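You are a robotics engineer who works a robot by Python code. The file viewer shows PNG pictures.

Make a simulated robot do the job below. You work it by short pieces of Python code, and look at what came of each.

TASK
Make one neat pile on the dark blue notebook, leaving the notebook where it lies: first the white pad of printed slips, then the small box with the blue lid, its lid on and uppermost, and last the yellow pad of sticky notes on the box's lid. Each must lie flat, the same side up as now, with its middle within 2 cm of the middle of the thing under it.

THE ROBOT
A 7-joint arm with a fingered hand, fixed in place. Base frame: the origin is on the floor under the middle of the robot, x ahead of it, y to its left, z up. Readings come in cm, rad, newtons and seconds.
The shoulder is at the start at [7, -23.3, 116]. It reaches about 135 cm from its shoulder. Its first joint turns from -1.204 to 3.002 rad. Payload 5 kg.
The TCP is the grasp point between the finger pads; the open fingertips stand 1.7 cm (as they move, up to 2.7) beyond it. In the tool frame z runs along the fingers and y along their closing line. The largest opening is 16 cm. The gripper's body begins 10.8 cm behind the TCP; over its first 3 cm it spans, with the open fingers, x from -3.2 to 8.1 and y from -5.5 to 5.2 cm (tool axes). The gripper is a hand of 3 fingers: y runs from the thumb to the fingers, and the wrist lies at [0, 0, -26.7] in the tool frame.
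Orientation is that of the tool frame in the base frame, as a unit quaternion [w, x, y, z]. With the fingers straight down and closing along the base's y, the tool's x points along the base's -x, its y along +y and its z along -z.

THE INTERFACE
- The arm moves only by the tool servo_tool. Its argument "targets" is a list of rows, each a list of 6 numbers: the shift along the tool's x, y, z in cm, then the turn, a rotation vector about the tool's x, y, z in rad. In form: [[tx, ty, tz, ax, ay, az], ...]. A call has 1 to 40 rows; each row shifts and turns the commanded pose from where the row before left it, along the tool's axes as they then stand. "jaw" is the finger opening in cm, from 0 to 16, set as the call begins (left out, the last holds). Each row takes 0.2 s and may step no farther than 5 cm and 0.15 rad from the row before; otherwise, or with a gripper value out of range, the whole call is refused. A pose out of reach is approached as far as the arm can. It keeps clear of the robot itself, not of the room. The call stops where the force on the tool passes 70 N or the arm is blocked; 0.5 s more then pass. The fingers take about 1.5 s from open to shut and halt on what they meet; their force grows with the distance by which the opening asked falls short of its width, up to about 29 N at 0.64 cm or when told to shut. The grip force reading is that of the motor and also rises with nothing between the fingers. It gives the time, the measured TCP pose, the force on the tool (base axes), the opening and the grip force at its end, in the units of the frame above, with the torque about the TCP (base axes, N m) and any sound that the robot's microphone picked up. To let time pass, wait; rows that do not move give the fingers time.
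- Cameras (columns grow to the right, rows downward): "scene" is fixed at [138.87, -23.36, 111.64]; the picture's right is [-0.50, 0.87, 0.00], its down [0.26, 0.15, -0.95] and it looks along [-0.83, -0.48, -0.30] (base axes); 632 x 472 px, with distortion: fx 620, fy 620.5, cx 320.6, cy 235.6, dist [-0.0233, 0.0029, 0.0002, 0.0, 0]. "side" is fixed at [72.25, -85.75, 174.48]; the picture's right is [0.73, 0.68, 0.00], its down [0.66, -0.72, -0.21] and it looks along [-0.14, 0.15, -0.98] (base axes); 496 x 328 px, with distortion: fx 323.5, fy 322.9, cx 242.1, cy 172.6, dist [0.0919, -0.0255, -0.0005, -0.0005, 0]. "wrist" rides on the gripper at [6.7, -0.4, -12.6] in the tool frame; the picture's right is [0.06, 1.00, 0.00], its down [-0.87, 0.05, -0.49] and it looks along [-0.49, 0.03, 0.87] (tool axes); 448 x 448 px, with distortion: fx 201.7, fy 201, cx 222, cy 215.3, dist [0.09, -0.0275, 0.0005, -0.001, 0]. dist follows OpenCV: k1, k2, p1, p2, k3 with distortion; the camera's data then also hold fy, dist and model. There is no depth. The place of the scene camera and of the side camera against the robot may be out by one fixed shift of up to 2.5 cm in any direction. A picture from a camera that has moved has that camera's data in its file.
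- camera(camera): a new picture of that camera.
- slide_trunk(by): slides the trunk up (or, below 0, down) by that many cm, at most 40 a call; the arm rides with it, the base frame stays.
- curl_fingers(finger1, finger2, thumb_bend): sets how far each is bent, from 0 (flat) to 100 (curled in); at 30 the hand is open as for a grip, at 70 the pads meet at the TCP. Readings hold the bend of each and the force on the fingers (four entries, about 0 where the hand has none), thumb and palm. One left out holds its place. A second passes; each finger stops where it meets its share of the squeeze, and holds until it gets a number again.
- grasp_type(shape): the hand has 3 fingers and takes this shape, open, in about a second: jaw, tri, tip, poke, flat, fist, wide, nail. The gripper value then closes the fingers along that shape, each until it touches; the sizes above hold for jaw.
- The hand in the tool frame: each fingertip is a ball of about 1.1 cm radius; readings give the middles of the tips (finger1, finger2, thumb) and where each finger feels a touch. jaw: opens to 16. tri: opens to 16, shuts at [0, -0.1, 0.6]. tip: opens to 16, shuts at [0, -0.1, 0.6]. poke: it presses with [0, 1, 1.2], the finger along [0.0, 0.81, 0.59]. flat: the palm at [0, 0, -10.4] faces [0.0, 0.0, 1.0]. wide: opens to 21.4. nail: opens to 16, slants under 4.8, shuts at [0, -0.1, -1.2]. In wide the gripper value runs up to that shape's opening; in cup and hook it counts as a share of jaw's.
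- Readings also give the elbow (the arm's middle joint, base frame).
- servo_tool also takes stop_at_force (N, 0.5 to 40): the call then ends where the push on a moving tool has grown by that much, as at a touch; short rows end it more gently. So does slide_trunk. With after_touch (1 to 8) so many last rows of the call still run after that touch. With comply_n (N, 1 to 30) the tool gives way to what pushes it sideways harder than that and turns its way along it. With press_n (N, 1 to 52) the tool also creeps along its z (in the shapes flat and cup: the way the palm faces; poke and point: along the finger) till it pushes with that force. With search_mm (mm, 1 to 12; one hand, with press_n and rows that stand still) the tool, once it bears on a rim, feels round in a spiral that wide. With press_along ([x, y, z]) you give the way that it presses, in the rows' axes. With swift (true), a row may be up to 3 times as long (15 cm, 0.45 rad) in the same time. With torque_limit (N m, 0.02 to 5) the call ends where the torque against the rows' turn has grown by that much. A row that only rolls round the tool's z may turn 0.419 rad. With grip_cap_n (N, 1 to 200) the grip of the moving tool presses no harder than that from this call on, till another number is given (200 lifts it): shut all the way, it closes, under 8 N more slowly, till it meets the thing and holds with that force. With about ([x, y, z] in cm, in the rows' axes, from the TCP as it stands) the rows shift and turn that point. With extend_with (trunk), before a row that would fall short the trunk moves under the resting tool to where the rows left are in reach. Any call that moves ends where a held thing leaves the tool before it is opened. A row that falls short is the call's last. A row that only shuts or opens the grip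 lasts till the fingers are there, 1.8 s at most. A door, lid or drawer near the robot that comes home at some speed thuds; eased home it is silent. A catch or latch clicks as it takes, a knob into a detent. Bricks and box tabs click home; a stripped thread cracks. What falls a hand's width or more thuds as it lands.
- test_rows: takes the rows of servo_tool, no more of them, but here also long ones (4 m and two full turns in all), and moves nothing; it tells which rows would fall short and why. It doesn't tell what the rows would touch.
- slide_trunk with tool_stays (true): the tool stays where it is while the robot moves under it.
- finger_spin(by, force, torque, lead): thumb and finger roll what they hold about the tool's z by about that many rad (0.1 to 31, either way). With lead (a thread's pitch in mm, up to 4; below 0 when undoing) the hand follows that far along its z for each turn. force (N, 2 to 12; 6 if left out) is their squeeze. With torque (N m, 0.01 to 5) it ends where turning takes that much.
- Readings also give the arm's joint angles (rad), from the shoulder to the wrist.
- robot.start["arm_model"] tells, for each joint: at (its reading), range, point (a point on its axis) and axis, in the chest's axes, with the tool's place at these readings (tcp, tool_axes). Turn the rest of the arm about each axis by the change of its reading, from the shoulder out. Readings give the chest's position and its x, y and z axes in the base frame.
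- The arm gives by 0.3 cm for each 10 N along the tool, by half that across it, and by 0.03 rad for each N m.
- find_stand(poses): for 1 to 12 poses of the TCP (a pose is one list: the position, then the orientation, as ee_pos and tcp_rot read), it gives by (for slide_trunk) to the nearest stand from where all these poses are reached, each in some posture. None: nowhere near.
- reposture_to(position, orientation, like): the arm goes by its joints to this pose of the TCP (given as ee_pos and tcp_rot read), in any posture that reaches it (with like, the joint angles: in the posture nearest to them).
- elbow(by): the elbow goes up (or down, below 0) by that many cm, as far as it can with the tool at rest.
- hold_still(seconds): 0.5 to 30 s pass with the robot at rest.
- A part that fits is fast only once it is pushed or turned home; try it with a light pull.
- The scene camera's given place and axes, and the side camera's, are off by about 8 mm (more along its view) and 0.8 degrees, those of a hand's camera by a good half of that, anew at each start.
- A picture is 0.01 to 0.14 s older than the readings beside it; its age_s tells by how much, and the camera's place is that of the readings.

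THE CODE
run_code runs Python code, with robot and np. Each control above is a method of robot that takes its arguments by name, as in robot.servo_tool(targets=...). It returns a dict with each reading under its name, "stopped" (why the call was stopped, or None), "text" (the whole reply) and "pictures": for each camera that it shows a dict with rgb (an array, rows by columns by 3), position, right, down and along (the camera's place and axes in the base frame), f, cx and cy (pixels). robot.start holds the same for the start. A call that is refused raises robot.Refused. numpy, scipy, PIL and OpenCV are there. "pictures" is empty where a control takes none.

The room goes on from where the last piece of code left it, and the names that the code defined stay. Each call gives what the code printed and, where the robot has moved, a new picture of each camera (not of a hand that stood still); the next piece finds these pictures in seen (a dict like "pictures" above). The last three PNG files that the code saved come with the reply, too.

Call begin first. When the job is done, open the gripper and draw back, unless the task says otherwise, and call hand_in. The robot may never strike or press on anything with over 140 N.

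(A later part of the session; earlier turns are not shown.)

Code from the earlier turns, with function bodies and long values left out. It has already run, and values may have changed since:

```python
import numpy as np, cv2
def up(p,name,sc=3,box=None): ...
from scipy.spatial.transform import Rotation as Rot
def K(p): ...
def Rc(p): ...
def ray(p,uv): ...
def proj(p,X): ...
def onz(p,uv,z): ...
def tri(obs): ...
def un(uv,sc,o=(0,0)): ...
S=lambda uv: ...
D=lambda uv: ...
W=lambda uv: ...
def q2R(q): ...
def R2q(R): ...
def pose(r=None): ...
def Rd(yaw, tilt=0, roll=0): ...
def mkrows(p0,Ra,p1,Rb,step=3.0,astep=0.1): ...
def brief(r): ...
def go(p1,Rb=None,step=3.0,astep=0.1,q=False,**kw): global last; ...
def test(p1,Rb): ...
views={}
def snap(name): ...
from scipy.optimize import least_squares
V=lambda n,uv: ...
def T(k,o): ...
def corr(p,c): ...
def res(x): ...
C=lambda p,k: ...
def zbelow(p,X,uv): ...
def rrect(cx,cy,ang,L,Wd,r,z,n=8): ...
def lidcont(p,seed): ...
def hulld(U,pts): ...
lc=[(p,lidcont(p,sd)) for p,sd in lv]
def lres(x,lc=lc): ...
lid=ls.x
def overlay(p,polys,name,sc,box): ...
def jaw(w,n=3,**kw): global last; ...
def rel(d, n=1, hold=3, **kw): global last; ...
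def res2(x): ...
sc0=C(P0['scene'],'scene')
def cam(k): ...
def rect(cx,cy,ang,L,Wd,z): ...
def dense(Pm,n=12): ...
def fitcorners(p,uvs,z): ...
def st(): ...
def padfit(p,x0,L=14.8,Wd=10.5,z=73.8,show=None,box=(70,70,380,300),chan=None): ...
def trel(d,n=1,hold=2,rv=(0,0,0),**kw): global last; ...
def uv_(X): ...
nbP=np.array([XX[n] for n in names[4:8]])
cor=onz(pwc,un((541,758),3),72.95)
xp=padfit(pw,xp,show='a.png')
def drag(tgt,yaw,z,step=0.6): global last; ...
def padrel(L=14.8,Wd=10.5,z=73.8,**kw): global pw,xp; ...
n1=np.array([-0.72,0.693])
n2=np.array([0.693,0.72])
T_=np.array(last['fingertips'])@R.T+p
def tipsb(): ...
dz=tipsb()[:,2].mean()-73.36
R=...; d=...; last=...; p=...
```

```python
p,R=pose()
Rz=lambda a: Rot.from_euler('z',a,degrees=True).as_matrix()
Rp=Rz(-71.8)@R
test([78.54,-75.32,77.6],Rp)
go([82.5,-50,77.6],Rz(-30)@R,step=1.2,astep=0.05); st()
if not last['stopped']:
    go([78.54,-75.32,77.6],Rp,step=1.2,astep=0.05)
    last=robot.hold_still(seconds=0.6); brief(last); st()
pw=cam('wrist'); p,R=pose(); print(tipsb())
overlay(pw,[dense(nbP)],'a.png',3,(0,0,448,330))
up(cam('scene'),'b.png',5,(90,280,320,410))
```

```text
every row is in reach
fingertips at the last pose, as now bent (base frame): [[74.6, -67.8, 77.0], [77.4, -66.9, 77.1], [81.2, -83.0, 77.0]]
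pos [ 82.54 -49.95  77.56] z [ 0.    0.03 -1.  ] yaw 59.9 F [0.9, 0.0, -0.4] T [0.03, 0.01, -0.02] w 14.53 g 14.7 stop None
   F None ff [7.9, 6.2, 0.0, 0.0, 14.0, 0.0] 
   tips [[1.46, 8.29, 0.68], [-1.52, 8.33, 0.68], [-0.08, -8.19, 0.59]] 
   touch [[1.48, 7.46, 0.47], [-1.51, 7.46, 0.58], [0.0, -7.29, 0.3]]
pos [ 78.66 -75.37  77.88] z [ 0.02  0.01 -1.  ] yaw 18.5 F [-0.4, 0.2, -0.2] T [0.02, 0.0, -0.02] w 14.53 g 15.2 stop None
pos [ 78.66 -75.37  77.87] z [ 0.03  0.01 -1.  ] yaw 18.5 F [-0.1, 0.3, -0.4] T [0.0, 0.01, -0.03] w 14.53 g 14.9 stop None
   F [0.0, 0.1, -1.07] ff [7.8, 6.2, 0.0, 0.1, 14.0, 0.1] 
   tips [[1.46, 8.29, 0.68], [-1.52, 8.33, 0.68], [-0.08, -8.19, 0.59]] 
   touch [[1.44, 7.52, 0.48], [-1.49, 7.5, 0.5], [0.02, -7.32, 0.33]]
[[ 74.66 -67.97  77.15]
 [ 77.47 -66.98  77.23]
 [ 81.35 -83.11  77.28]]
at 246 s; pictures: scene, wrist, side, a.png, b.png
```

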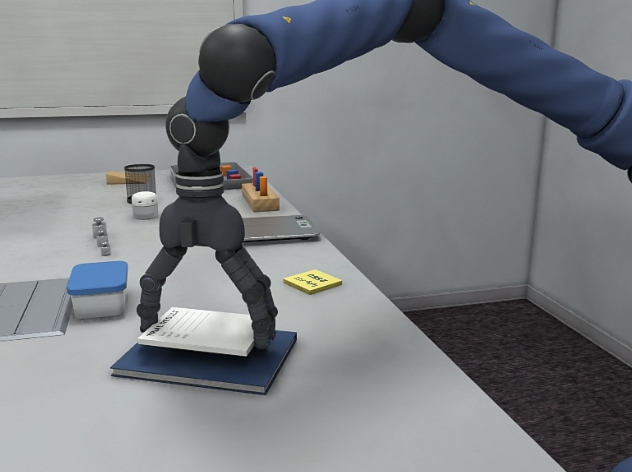

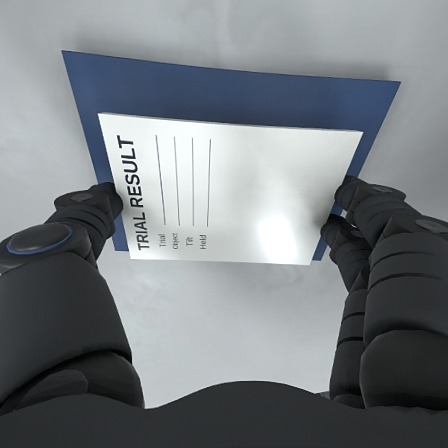

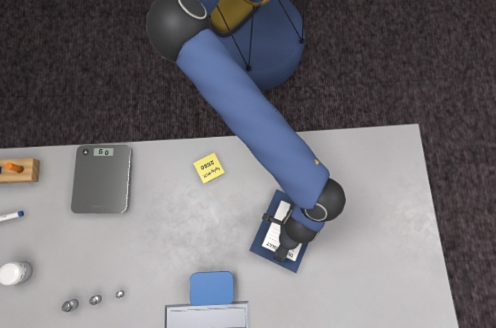

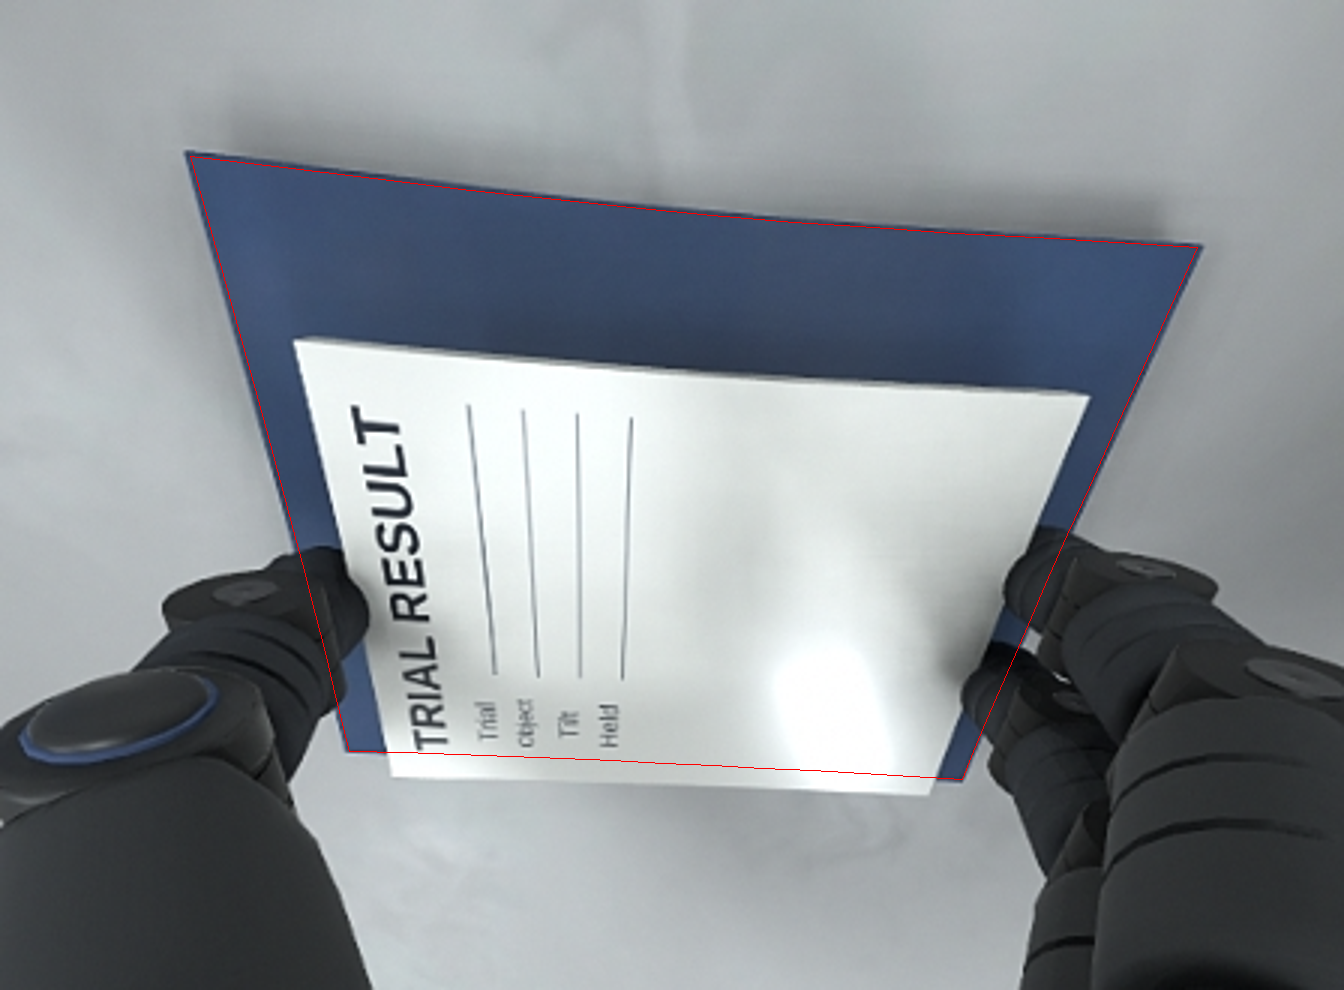

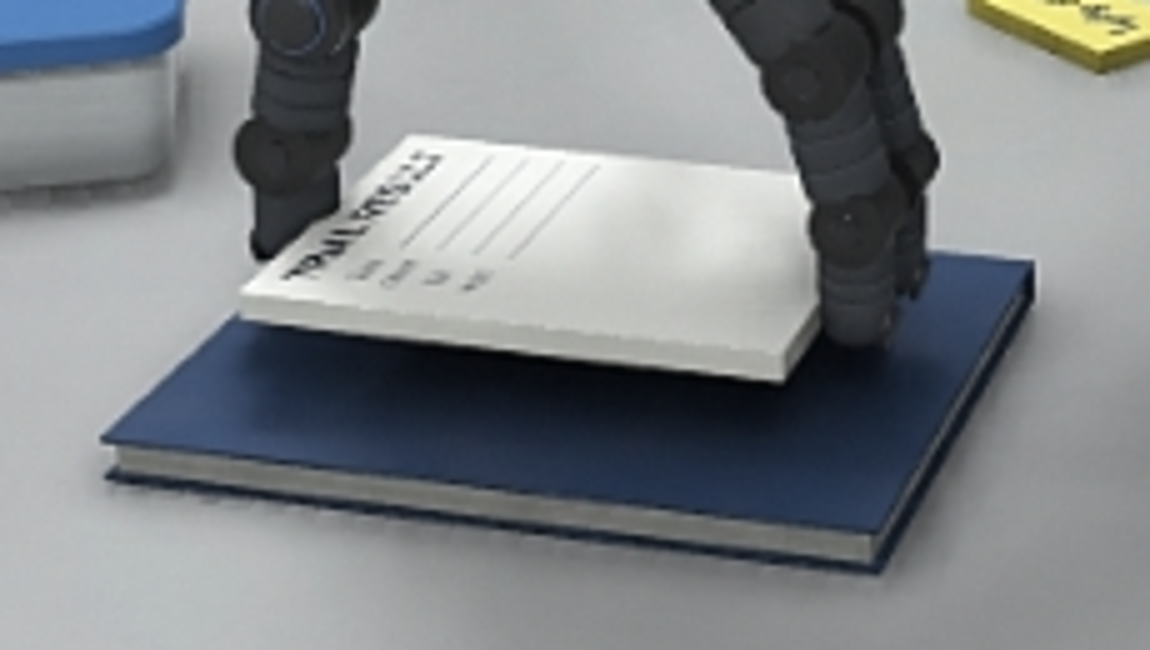

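```python
rel([-0.15,0.03,-1.3],n=3,hold=1,stop_at_force=4)
last=robot.servo_tool(targets=[[0,0,0.12,0,0,0]]*10,stop_at_force=2.5); brief(last); st(); print(tipsb())
for capn in (4,2,1):
    last=robot.servo_tool(targets=[[0]*6]*5,jaw=13.9,grip_cap_n=capn); brief(last); st()
last=robot.servo_tool(targets=[[0]*6]*4,jaw=15.3); brief(last); st()
trel([0,0,-0.3],1)
jaw(16,3,grip_cap_n=200)
trel([0,0,-6],6)
last=robot.hold_still(seconds=0.5)
pw=cam('wrist'); xp=padfit(pw,[78.54,-75.32,np.radians(-72.3)],z=75.09)
overlay(pw,[dense(nbP),dense(rect(*xp,14.8,10.5,75.09))],'a.png',3,(0,0,448,330))
up(cam('scene'),'b.png',5,(90,280,320,410))
```

```text
pos [ 78.58 -75.24  76.62] z [ 0.03  0.01 -1.  ] yaw 18.5 F [-0.4, 0.0, -0.8] T [-0.01, -0.04, -0.03] w 14.53 g 15.0 stop None
    ff [7.8, 6.2, 0.0, 0.1, 14.0, 0.0] [[1.46, 8.29, 0.68], [-1.52, 8.33, 0.68], [-0.08, -8.19, 0.59]]
pos [ 78.57 -75.28  75.95] z [ 0.02  0.01 -1.  ] yaw 18.5 F [0.5, -0.5, 1.5] T [0.03, 0.0, -0.04] w 14.54 g 14.6 stop stopped in row 7: the force on the tool changed by as much as was asked; the commanded pose now lies on the row's line, as far along as the tool got
   F None ff [8.6, 6.3, 0.0, 0.0, 14.3, 0.0] 
   tips [[1.46, 8.29, 0.68], [-1.52, 8.33, 0.68], [-0.08, -8.19, 0.59]] 
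   touch [[1.54, 7.63, 0.56], [-1.46, 7.49, 0.6], [-0.03, -7.42, 0.45]]
[[ 74.57 -67.88  75.25]
 [ 77.38 -66.89  75.33]
 [ 81.26 -83.01  75.35]]
pos [ 78.56 -75.16  75.93] z [ 0.02  0.01 -1.  ] yaw 18.5 F [-0.6, 0.9, -1.0] T [-0.04, -0.02, 0.04] w 14.6 g 4.3 stop None
   F [0.19, -0.33, -0.44] ff [2.5, 1.6, 0.0, 0.1, 4.0, 0.0] 
   tips [[1.48, 8.41, 0.66], [-1.5, 8.37, 0.61], [-0.02, -8.31, 0.5]] 
   touch [[1.55, 7.61, 0.63], [-1.51, 7.46, 0.41], [0.01, -7.4, 0.33]]
pos [ 78.52 -75.21  75.92] z [ 0.02  0.01 -1.  ] yaw 18.5 F [-0.5, 1.1, 0.5] T [0.02, 0.02, -0.02] w 14.63 g 2.3 stop None
   F [0.12, 0.27, -0.76] ff [1.5, 0.6, 0.0, 0.0, 2.0, 0.1] 
   tips [[1.56, 8.37, 0.62], [-1.55, 8.39, 0.72], [0.02, -8.34, 0.55]] 
   touch [[1.49, 7.56, 0.58], [-1.53, 7.45, 0.35], [0.0, -7.41, 0.4]]
pos [ 78.52 -75.21  75.92] z [ 0.02  0.01 -1.  ] yaw 18.5 F [0.2, -0.2, -0.4] T [-0.01, -0.01, 0.0] w 14.64 g 1.0 stop None
   F [0.08, -0.05, -0.98] ff [0.6, 0.6, 0.1, 0.1, 1.6, 0.0] 
   tips [[1.56, 8.37, 0.62], [-1.47, 8.42, 0.57], [0.05, -8.48, 0.55]] 
   touch [[1.49, 7.49, 0.52], [-1.47, 7.37, 0.38], [-0.04, -7.5, 0.52]]
pos [ 78.52 -75.21  75.94] z [ 0.02  0.01 -1.  ] yaw 18.5 F [0.2, -0.1, -0.3] T [0.0, 0.02, 0.01] w 15.15 g 0.1 stop None
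   F [0.0, -0.13, -0.23] ff [0.0, 0.0, 0.0, 0.2, 0.0, 0.0] 
   tips [[1.55, 8.69, 0.56], [-1.45, 8.65, 0.65], [-0.01, -8.78, 0.46]] 
   touch None
pos [ 78.5  -75.24  76.24] z [ 0.02  0.01 -1.  ] yaw 18.5 F [-0.7, -0.4, 0.3] T [-0.02, 0.02, 0.01] w 15.15 g 0.0 stop None
pos [ 78.59 -75.43  82.34] z [ 0.02  0.01 -1.  ] yaw 18.5 F [0.8, 0.7, 0.5] T [-0.01, 0.03, 0.0] w 15.95 g 0.0 stop None
fit [ 78.5  -75.27] ang -71.8 n 56 med 0.032
at 259 s; pictures: scene, wrist, side, a.png, b.png
```

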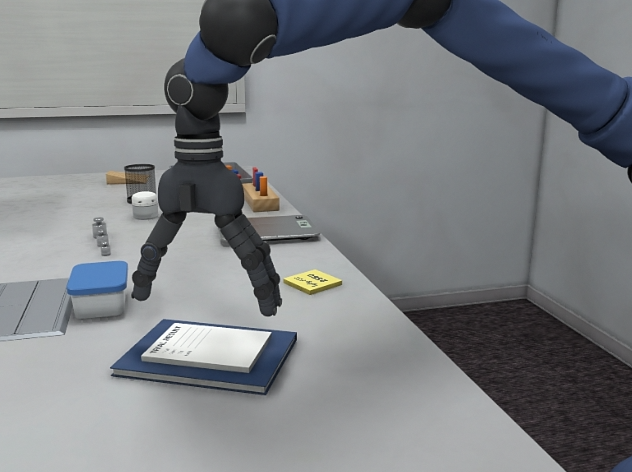

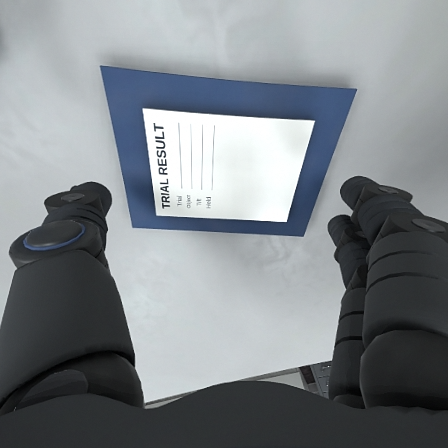

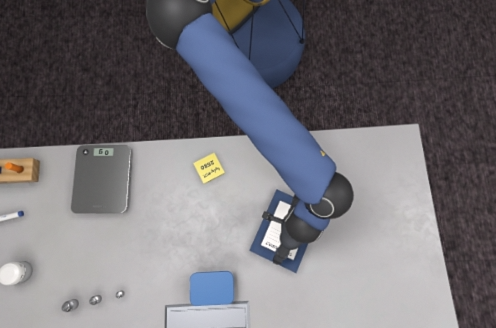

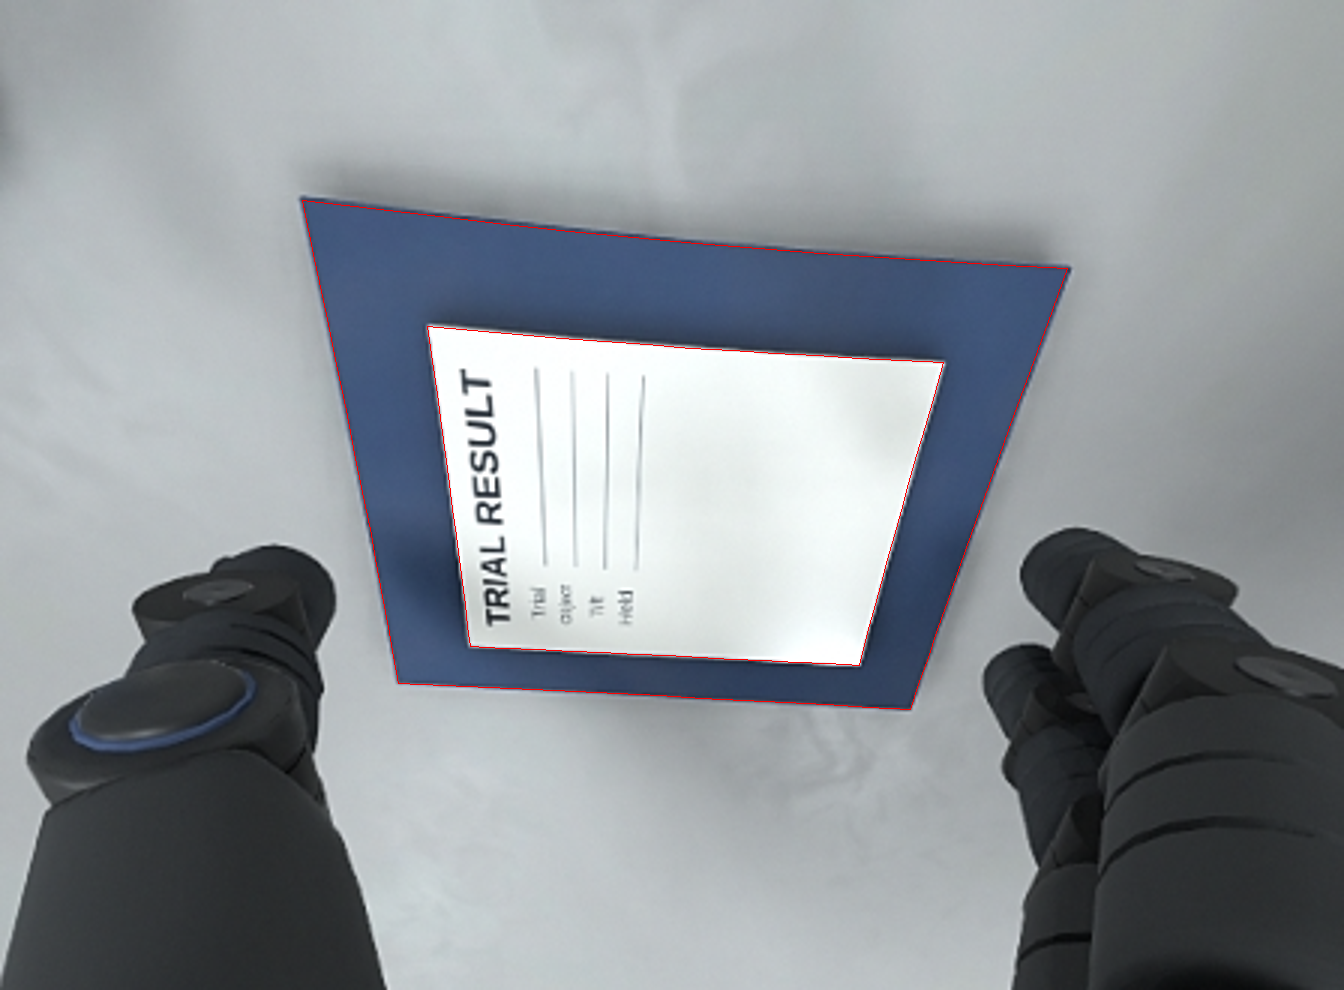

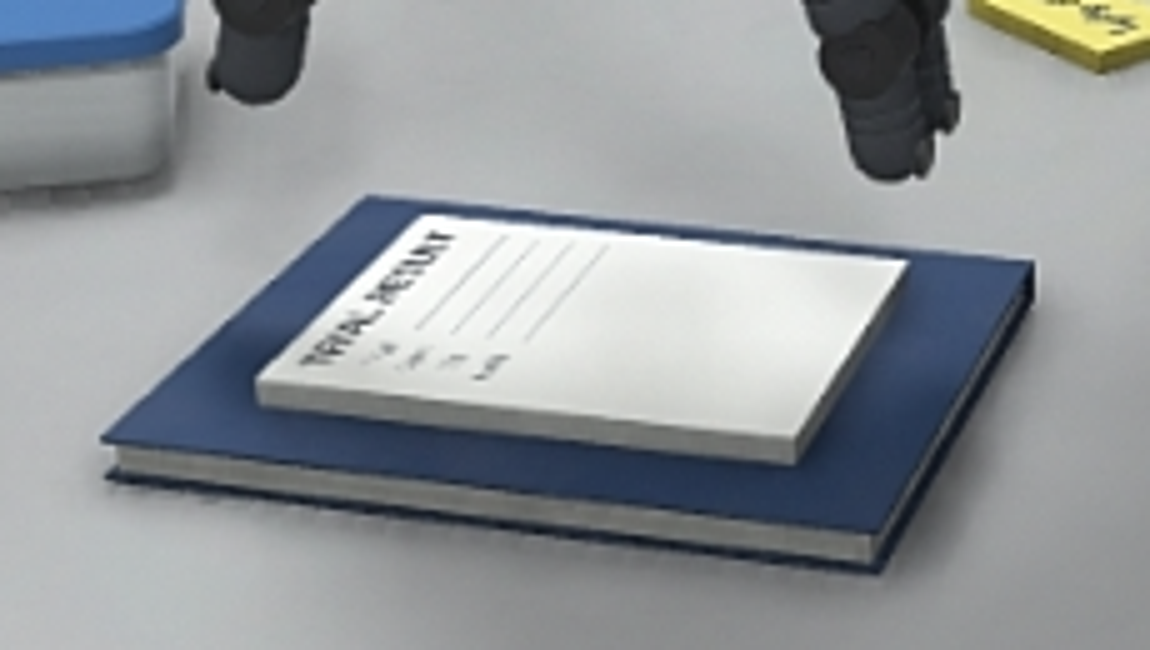

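```python
padc=xp.copy()
go([78.5,-78,87],Rd(18.5))
test([73.3,-102.6,85],Rd(44.4)); test([73.3,-102.6,76],Rd(44.4))
print(last['text'])
```

```text
pos [ 78.26 -78.    86.87] z [ 0. -0. -1.] yaw 18.5 F [0.0, -0.7, 0.1] T [-0.02, -0.02, 0.01] w 15.95 g 0.1 stop None
every row is in reach
fingertips at the last pose, as now bent (base frame): [[65.9, -97.1, 84.5], [68.0, -94.9, 84.5], [79.7, -109.1, 84.5]]
every row is in reach
fingertips at the last pose, as now bent (base frame): [[65.9, -97.1, 75.5], [68.0, -94.9, 75.5], [79.7, -109.0, 75.5]]
time: 259.6
ee_pos: [78.26, -78.0, 86.87]
tcp_rot: [0.0, -0.161, 0.987, -0.001]
force: [0.0, -0.7, 0.1]
torque: [-0.02, -0.02, 0.01]
width: 15.95
gripper_force: 0.1
shape: jaw
bend: [30.0, 30.0, 30.0]
finger forces: [0.0, 0.0, 0.1, 0.0, 0.0, 0.0]
fingertips: [[1.5, 8.96, 0.59], [-1.55, 9.05, 0.62], [0.07, -9.14, 0.5]]
joint angles: [-0.679, 2.402, 0.204, 1.105, -1.269, 0.831, -0.269]
elbow: [36.27, -60.74, 126.12]
joints allow a turn about the tool's z of: [3.316, -2.967]
trunk travel left (down, up): [-34.9, 59.1]
chest position: [0.38, -0.61, 95.77]
chest axes: [[1.0, 0.0, -0.0042], [0.0, 1.0, 0.0059], [0.0042, -0.0059, 1.0]]
at 260 s; pictures: scene, wrist, side
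```

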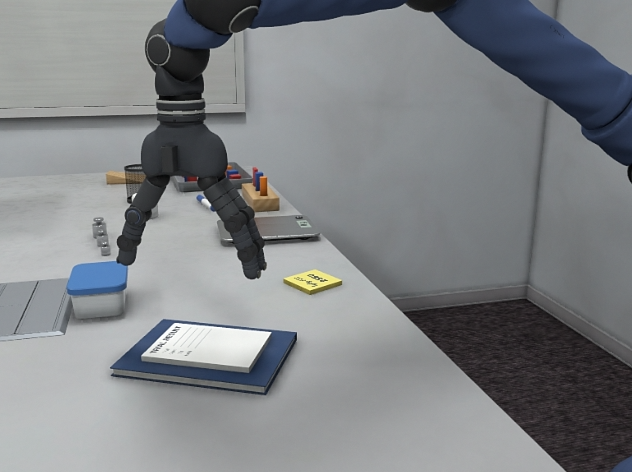

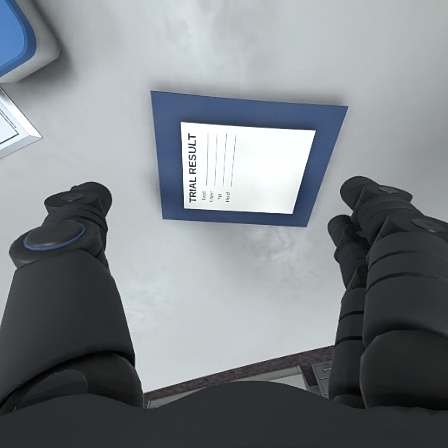

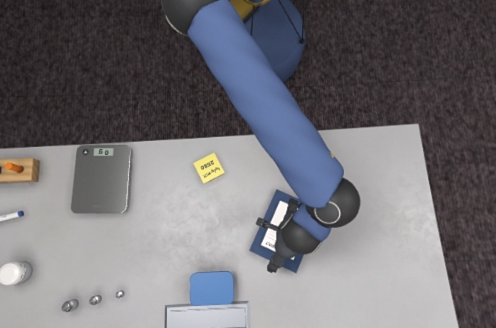

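```python
go([73.3,-102.6,85],Rd(44.4),step=2.0,jaw=12)
last=robot.hold_still(seconds=0.6); print(last['text'])
pw=cam('wrist')
lid[6]+=0.32
lc2=[(sc0,lc[0][1]),(C(views['v6']['p'],'wrist'),lc[2][1]),(C(views['v4']['p'],'wrist'),lc[3][1]),(pw,lidcont(pw,proj(pw,[[73.3,-102.6,78.4]])[0]))]
ls=least_squares(lambda x:lres(x,lc2),lid,loss='soft_l1',f_scale=.5,diff_step=1e-4); lid=ls.x; print(lid,np.degrees(lid[2]))
overlay(pw,[dense(rrect(*lid[:7]),3)],'a.png',4,(70,40,380,300))
up(cam('scene'),'b.png',6,(20,190,200,350))
```

```text
pos [  73.03 -102.33   85.07] z [-0.01 -0.   -1.  ] yaw 44.6 F [0.4, -0.2, -0.8] T [0.02, -0.01, 0.03] w 11.81 g 0.1 stop None
time: 263.3
ee_pos: [73.06, -102.58, 85.07]
tcp_rot: [-0.004, -0.378, 0.926, 0.001]
force: [0.4, 0.1, 0.0]
mean force: [-0.07, 0.45, 0.16]
torque: [0.04, -0.01, 0.02]
width: 11.81
gripper_force: 0.1
shape: jaw
bend: [40.0, 40.0, 41.0]
finger forces: [0.1, 0.0, 0.0, 0.0, 0.0, 0.0]
fingertips: [[1.48, 6.99, 0.7], [-1.49, 7.01, 0.77], [-0.01, -7.2, 0.5]]
joint angles: [-0.984, 2.396, -0.307, 0.534, -0.777, 1.408, -0.764]
elbow: [42.58, -61.91, 115.3]
trunk travel left (down, up): [-34.9, 59.1]
chest position: [0.34, -0.6, 95.84]
chest axes: [[1.0, -0.0001, -0.0043], [0.0001, 1.0, 0.0066], [0.0043, -0.0066, 1.0]]
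[  73.24 -102.48    0.78   12.37    8.85    1.78   78.48    0.87] 44.69190023367002
at 263 s; pictures: scene, wrist, side, a.png, b.png
```

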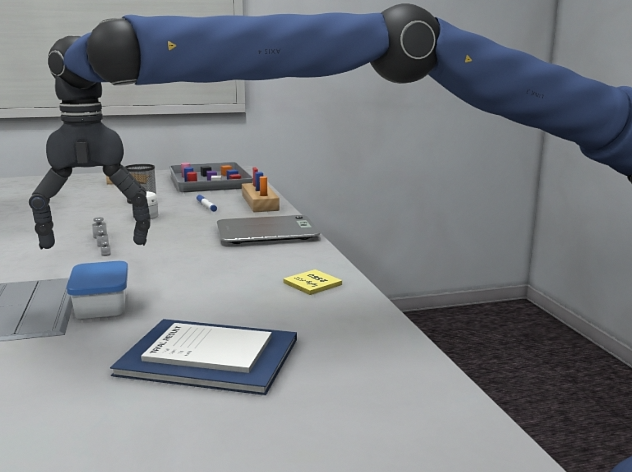

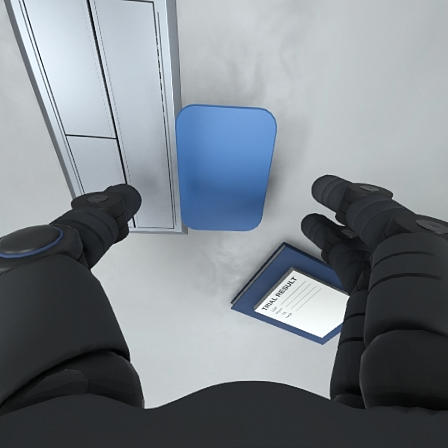

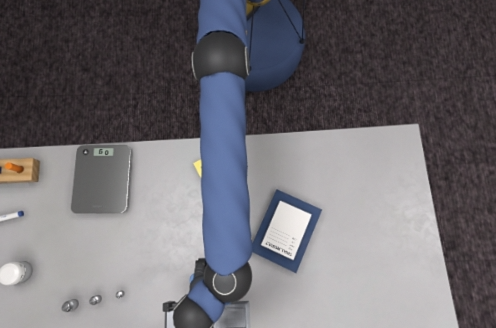

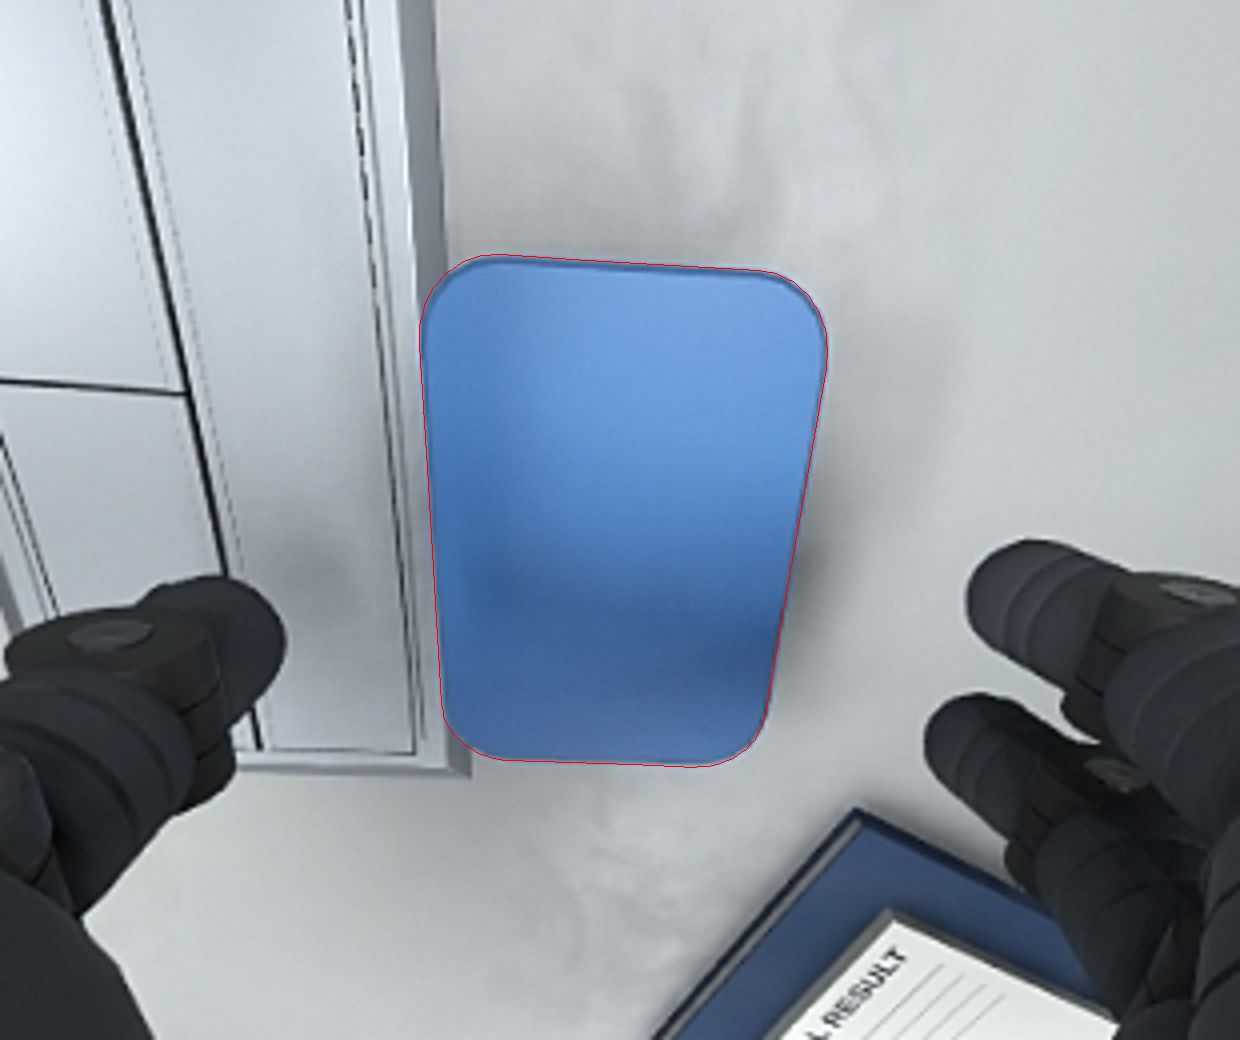

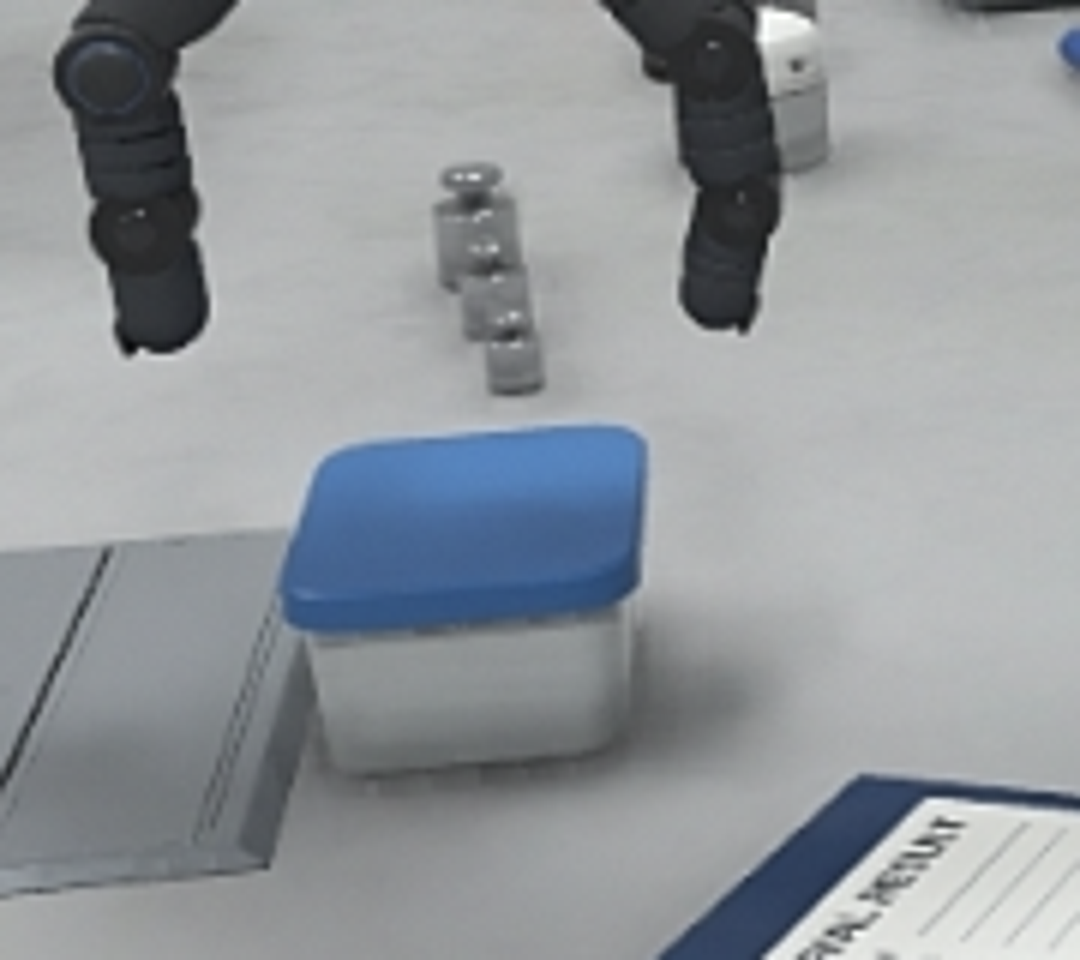

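```python
go([73.24,-102.48,80],Rd(44.7),step=1.0,stop_at_force=5)
last=robot.hold_still(seconds=0.5); p,R=pose()
rel([73.2-p[0],-102.45-p[1],76.3-p[2]],n=6,hold=2,stop_at_force=4); print(tipsb())
if not last['stopped']:
    last=robot.servo_tool(targets=[[0]*6]*10,jaw=6.5,grip_cap_n=4); brief(last); st()
pw=cam('wrist'); up(pw,'a.png',4,(70,40,380,340))
up(cam('scene'),'b.png',8,(30,220,170,340))
```

```text
pos [  73.51 -102.43   79.93] z [-0.  0. -1.] yaw 44.4 F [0.4, 0.1, -0.2] T [0.03, -0.01, 0.02] w 11.81 g 0.1 stop None
pos [  73.16 -102.5    76.4 ] z [-0.  0. -1.] yaw 44.4 F [0.7, -0.2, -0.5] T [-0.02, -0.01, 0.04] w 11.81 g 0.2 stop None
    ff [0.0, 0.0, 0.0, 0.0, 0.0, 0.0] [[1.48, 6.99, 0.7], [-1.49, 7.01, 0.77], [-0.01, -7.2, 0.5]]
[[  67.21  -98.54   75.72]
 [  69.32  -96.45   75.66]
 [  78.2  -107.63   75.87]]
pos [  73.18 -102.5    76.38] z [-0.    0.01 -1.  ] yaw 44.4 F [-0.7, 0.2, -0.3] T [0.03, 0.0, -0.03] w 7.87 g 3.6 stop stopped in row 2: the held thing left the tool; the commanded pose is now the measured one
   F [-0.01, 0.1, -0.34] ff [1.7, 1.9, 0.1, 0.1, 3.4, 0.0] 
   tips [[1.52, 4.51, 0.52], [-1.58, 4.61, 0.58], [-0.04, -5.49, 0.44]] 
   touch [[1.57, 3.59, 0.42], [-1.47, 3.66, 0.53], [0.0, -4.83, -1.9]]
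at 270 s; pictures: scene, wrist, side, a.png, b.png
```

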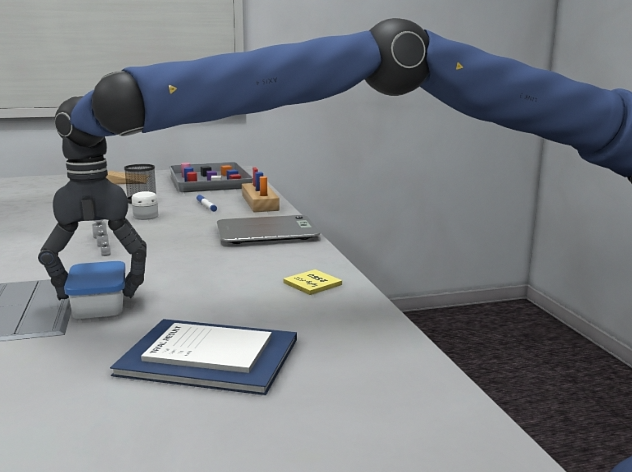

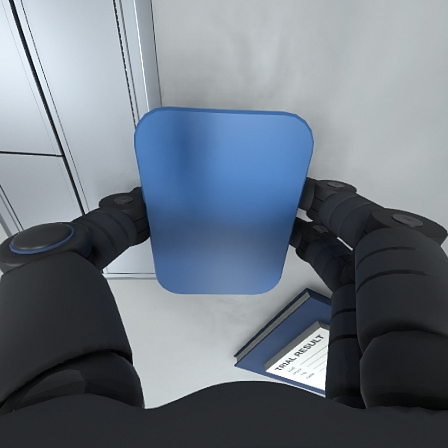

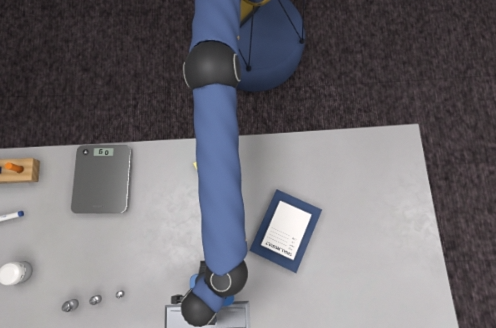

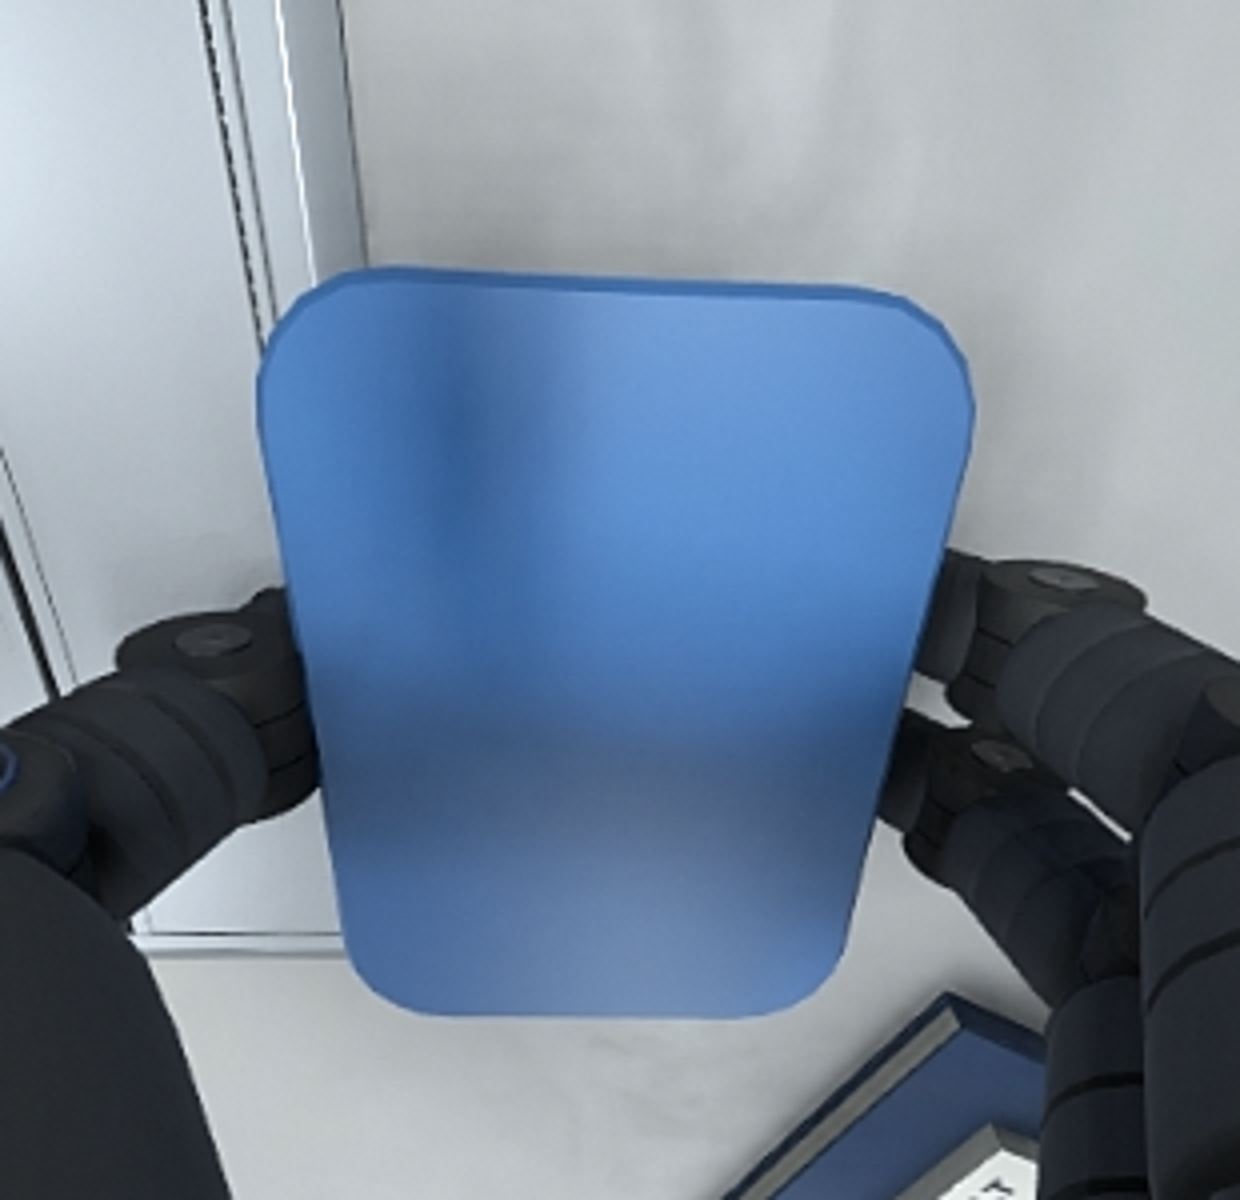

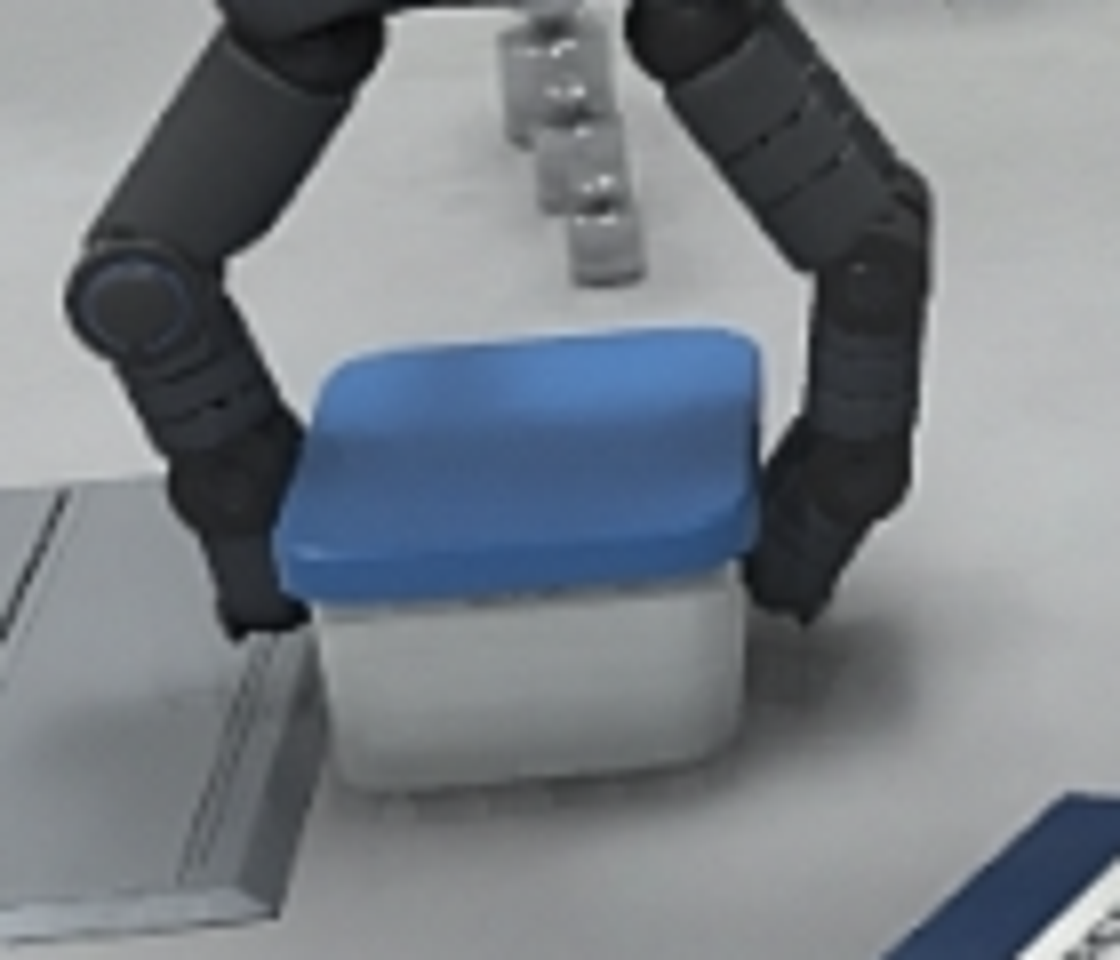

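```python
jaw(10.5,4,grip_cap_n=200)
trel([0,-0.3,0.05],3,rv=(np.radians(-7),0,0),stop_at_force=4); print(tipsb())
last=robot.servo_tool(targets=[[0]*6]*4,jaw=8.8,grip_cap_n=4); brief(last); st()
last=robot.servo_tool(targets=[[0]*6]*6,jaw=6.5,grip_cap_n=4); brief(last); st()
last=robot.servo_tool(targets=[[0]*6]*6,jaw=6.5,grip_cap_n=9); brief(last); st(); print(tipsb())
up(cam('scene'),'b.png',8,(30,220,170,340))
```

```text
pos [  73.07 -102.76   76.31] z [-0.09  0.09 -0.99] yaw 44.4 F [0.0, 0.2, 0.4] T [-0.01, 0.0, -0.02] w 10.14 g 0.1 stop None
[[  67.64  -99.4    76.53]
 [  69.72  -97.2    76.45]
 [  77.54 -107.28   74.98]]
pos [  73.09 -102.76   76.3 ] z [-0.09  0.09 -0.99] yaw 44.4 F [-0.8, 0.7, -0.5] T [-0.01, 0.02, 0.0] w 8.79 g 0.2 stop None
   F [-0.02, 0.02, -0.09] ff [0.0, 0.0, 0.0, 0.0, 0.0, 0.1] 
   tips [[1.46, 5.41, 0.64], [-1.47, 5.51, 0.65], [-0.03, -5.6, 0.5]] 
   touch None
pos [  73.09 -102.76   76.29] z [-0.09  0.09 -0.99] yaw 44.4 F [0.2, -0.1, 0.7] T [0.0, 0.05, 0.01] w 7.79 g 3.8 stop None
   F [0.07, -0.09, 0.17] ff [1.7, 1.6, 0.1, 0.0, 3.6, 0.1] 
   tips [[1.55, 4.93, 0.75], [-1.51, 5.04, 0.75], [0.0, -5.15, 0.46]] 
   touch [[1.54, 4.08, 0.15], [-1.46, 4.16, 0.22], [-0.06, -4.11, 0.52]]
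pos [  73.09 -102.76   76.28] z [-0.09  0.09 -0.99] yaw 44.4 F [-0.2, 0.1, -0.2] T [0.01, 0.01, 0.04] w 7.65 g 9.2 stop None
   F [-0.16, -0.02, 0.12] ff [4.2, 4.3, 0.0, 0.1, 8.7, 0.0] 
   tips [[1.51, 4.8, 0.67], [-1.39, 4.91, 0.56], [0.01, -5.03, 0.5]] 
   touch [[1.47, 4.03, 0.4], [-1.51, 4.1, 0.26], [-0.03, -4.12, 0.46]]
[[  68.62 -100.35   76.23]
 [  70.63  -98.26   76.36]
 [  76.53 -106.28   75.14]]
at 279 s; pictures: scene, wrist, side, b.png
```

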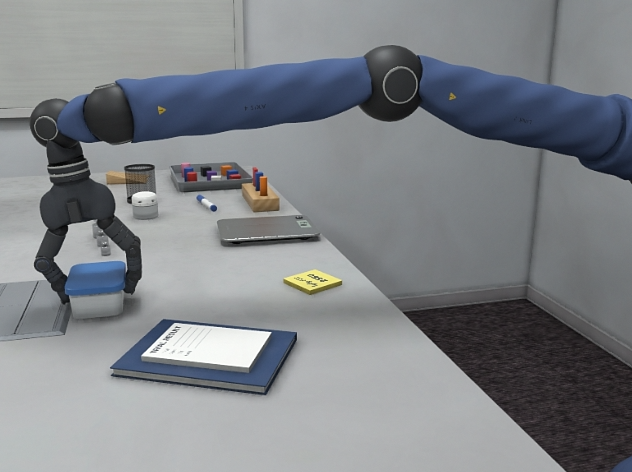

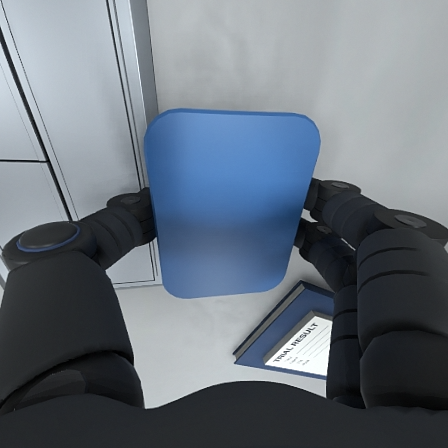

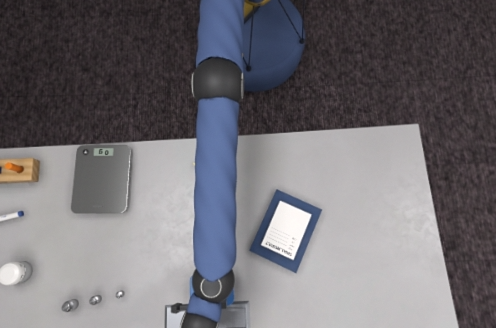

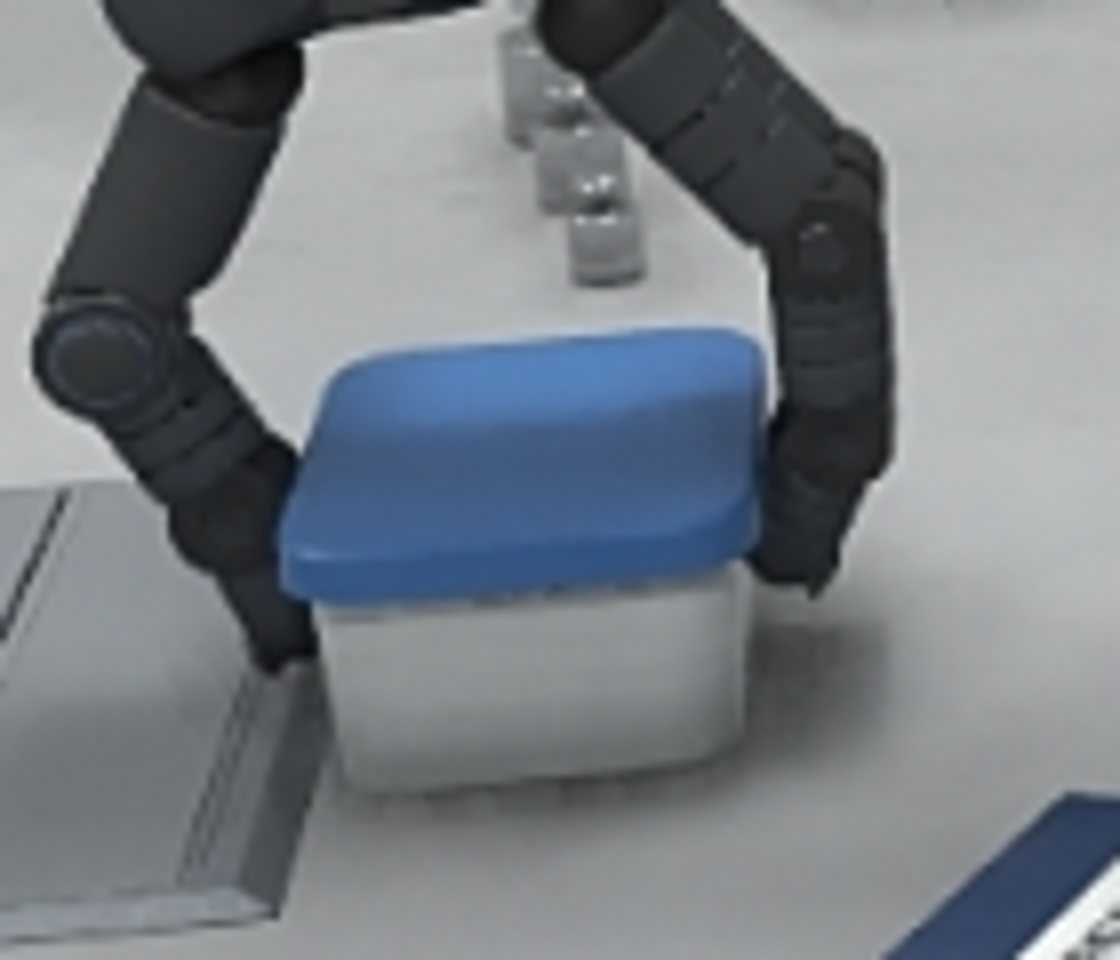

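```python
pw=cam('wrist'); pg,Rg=pose()
def lidfit(p,x0,free=(0,1,2)):
    c=lidcont(p,proj(p,[[x0[0],x0[1],x0[6]]])[0]); x0=np.array(x0)
    def f(v):
        x=x0.copy(); x[list(free)]=v; return lres(x,[(p,c)])
    o=least_squares(f,x0[list(free)],loss='soft_l1',f_scale=.5,diff_step=1e-4); x=x0.copy(); x[list(free)]=o.x
    print('lid',x[:2],'ang %.1f'%np.degrees(x[2]),'z %.2f'%x[6],'med',np.median(np.abs(o.fun)).round(2)); return x
lg=lidfit(pw,lid)
boxt=Rg.T@(np.array([lg[0],lg[1],lid[6]])-pg); print(boxt)
test(pg+[0,0,5],Rg)
rel([0,0,1.2],n=4); st()
last=robot.hold_still(seconds=1.5); brief(last); st()
up(cam('scene'),'b.png',8,(30,220,170,340))
```

```text
lid [  73.49 -102.66] ang 45.3 z 78.48 med 0.62
[-0.35  0.08 -2.21]
every row is in reach
fingertips at the last pose, as now bent (base frame): [[68.8, -100.2, 81.2], [70.9, -98.1, 81.3], [76.7, -106.2, 80.2]]
pos [  73.27 -102.49   77.37] z [-0.09  0.09 -0.99] yaw 44.3 F [-0.6, -0.5, 0.0] T [0.01, -0.01, 0.01] w 7.65 g 8.8 stop None
    ff [4.2, 4.3, 0.0, 0.0, 8.7, 0.0] [[1.51, 4.8, 0.67], [-1.39, 4.91, 0.56], [0.01, -5.03, 0.5]]
   F [-0.18, 0.23, -0.66] ff [4.2, 4.3, 0.0, 0.0, 8.7, 0.0] 
   tips [[1.51, 4.8, 0.67], [-1.39, 4.91, 0.56], [0.01, -5.03, 0.5]] 
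   touch [[1.44, 3.99, 0.4], [-1.56, 4.03, 0.31], [0.02, -4.14, 0.47]]
pos [  73.29 -102.51   77.36] z [-0.09  0.09 -0.99] yaw 44.4 F [0.7, 0.1, -1.8] T [-0.01, -0.01, 0.0] w 7.65 g 9.1 stop None
   F [-0.1, 0.1, -0.57] ff [4.2, 4.2, 0.0, 0.0, 8.8, 0.0] 
   tips [[1.51, 4.8, 0.67], [-1.39, 4.91, 0.56], [0.01, -5.03, 0.5]] 
   touch [[1.47, 4.01, 0.45], [-1.52, 4.09, 0.33], [0.0, -4.18, 0.44]]
at 283 s; pictures: scene, wrist, side, b.png
```

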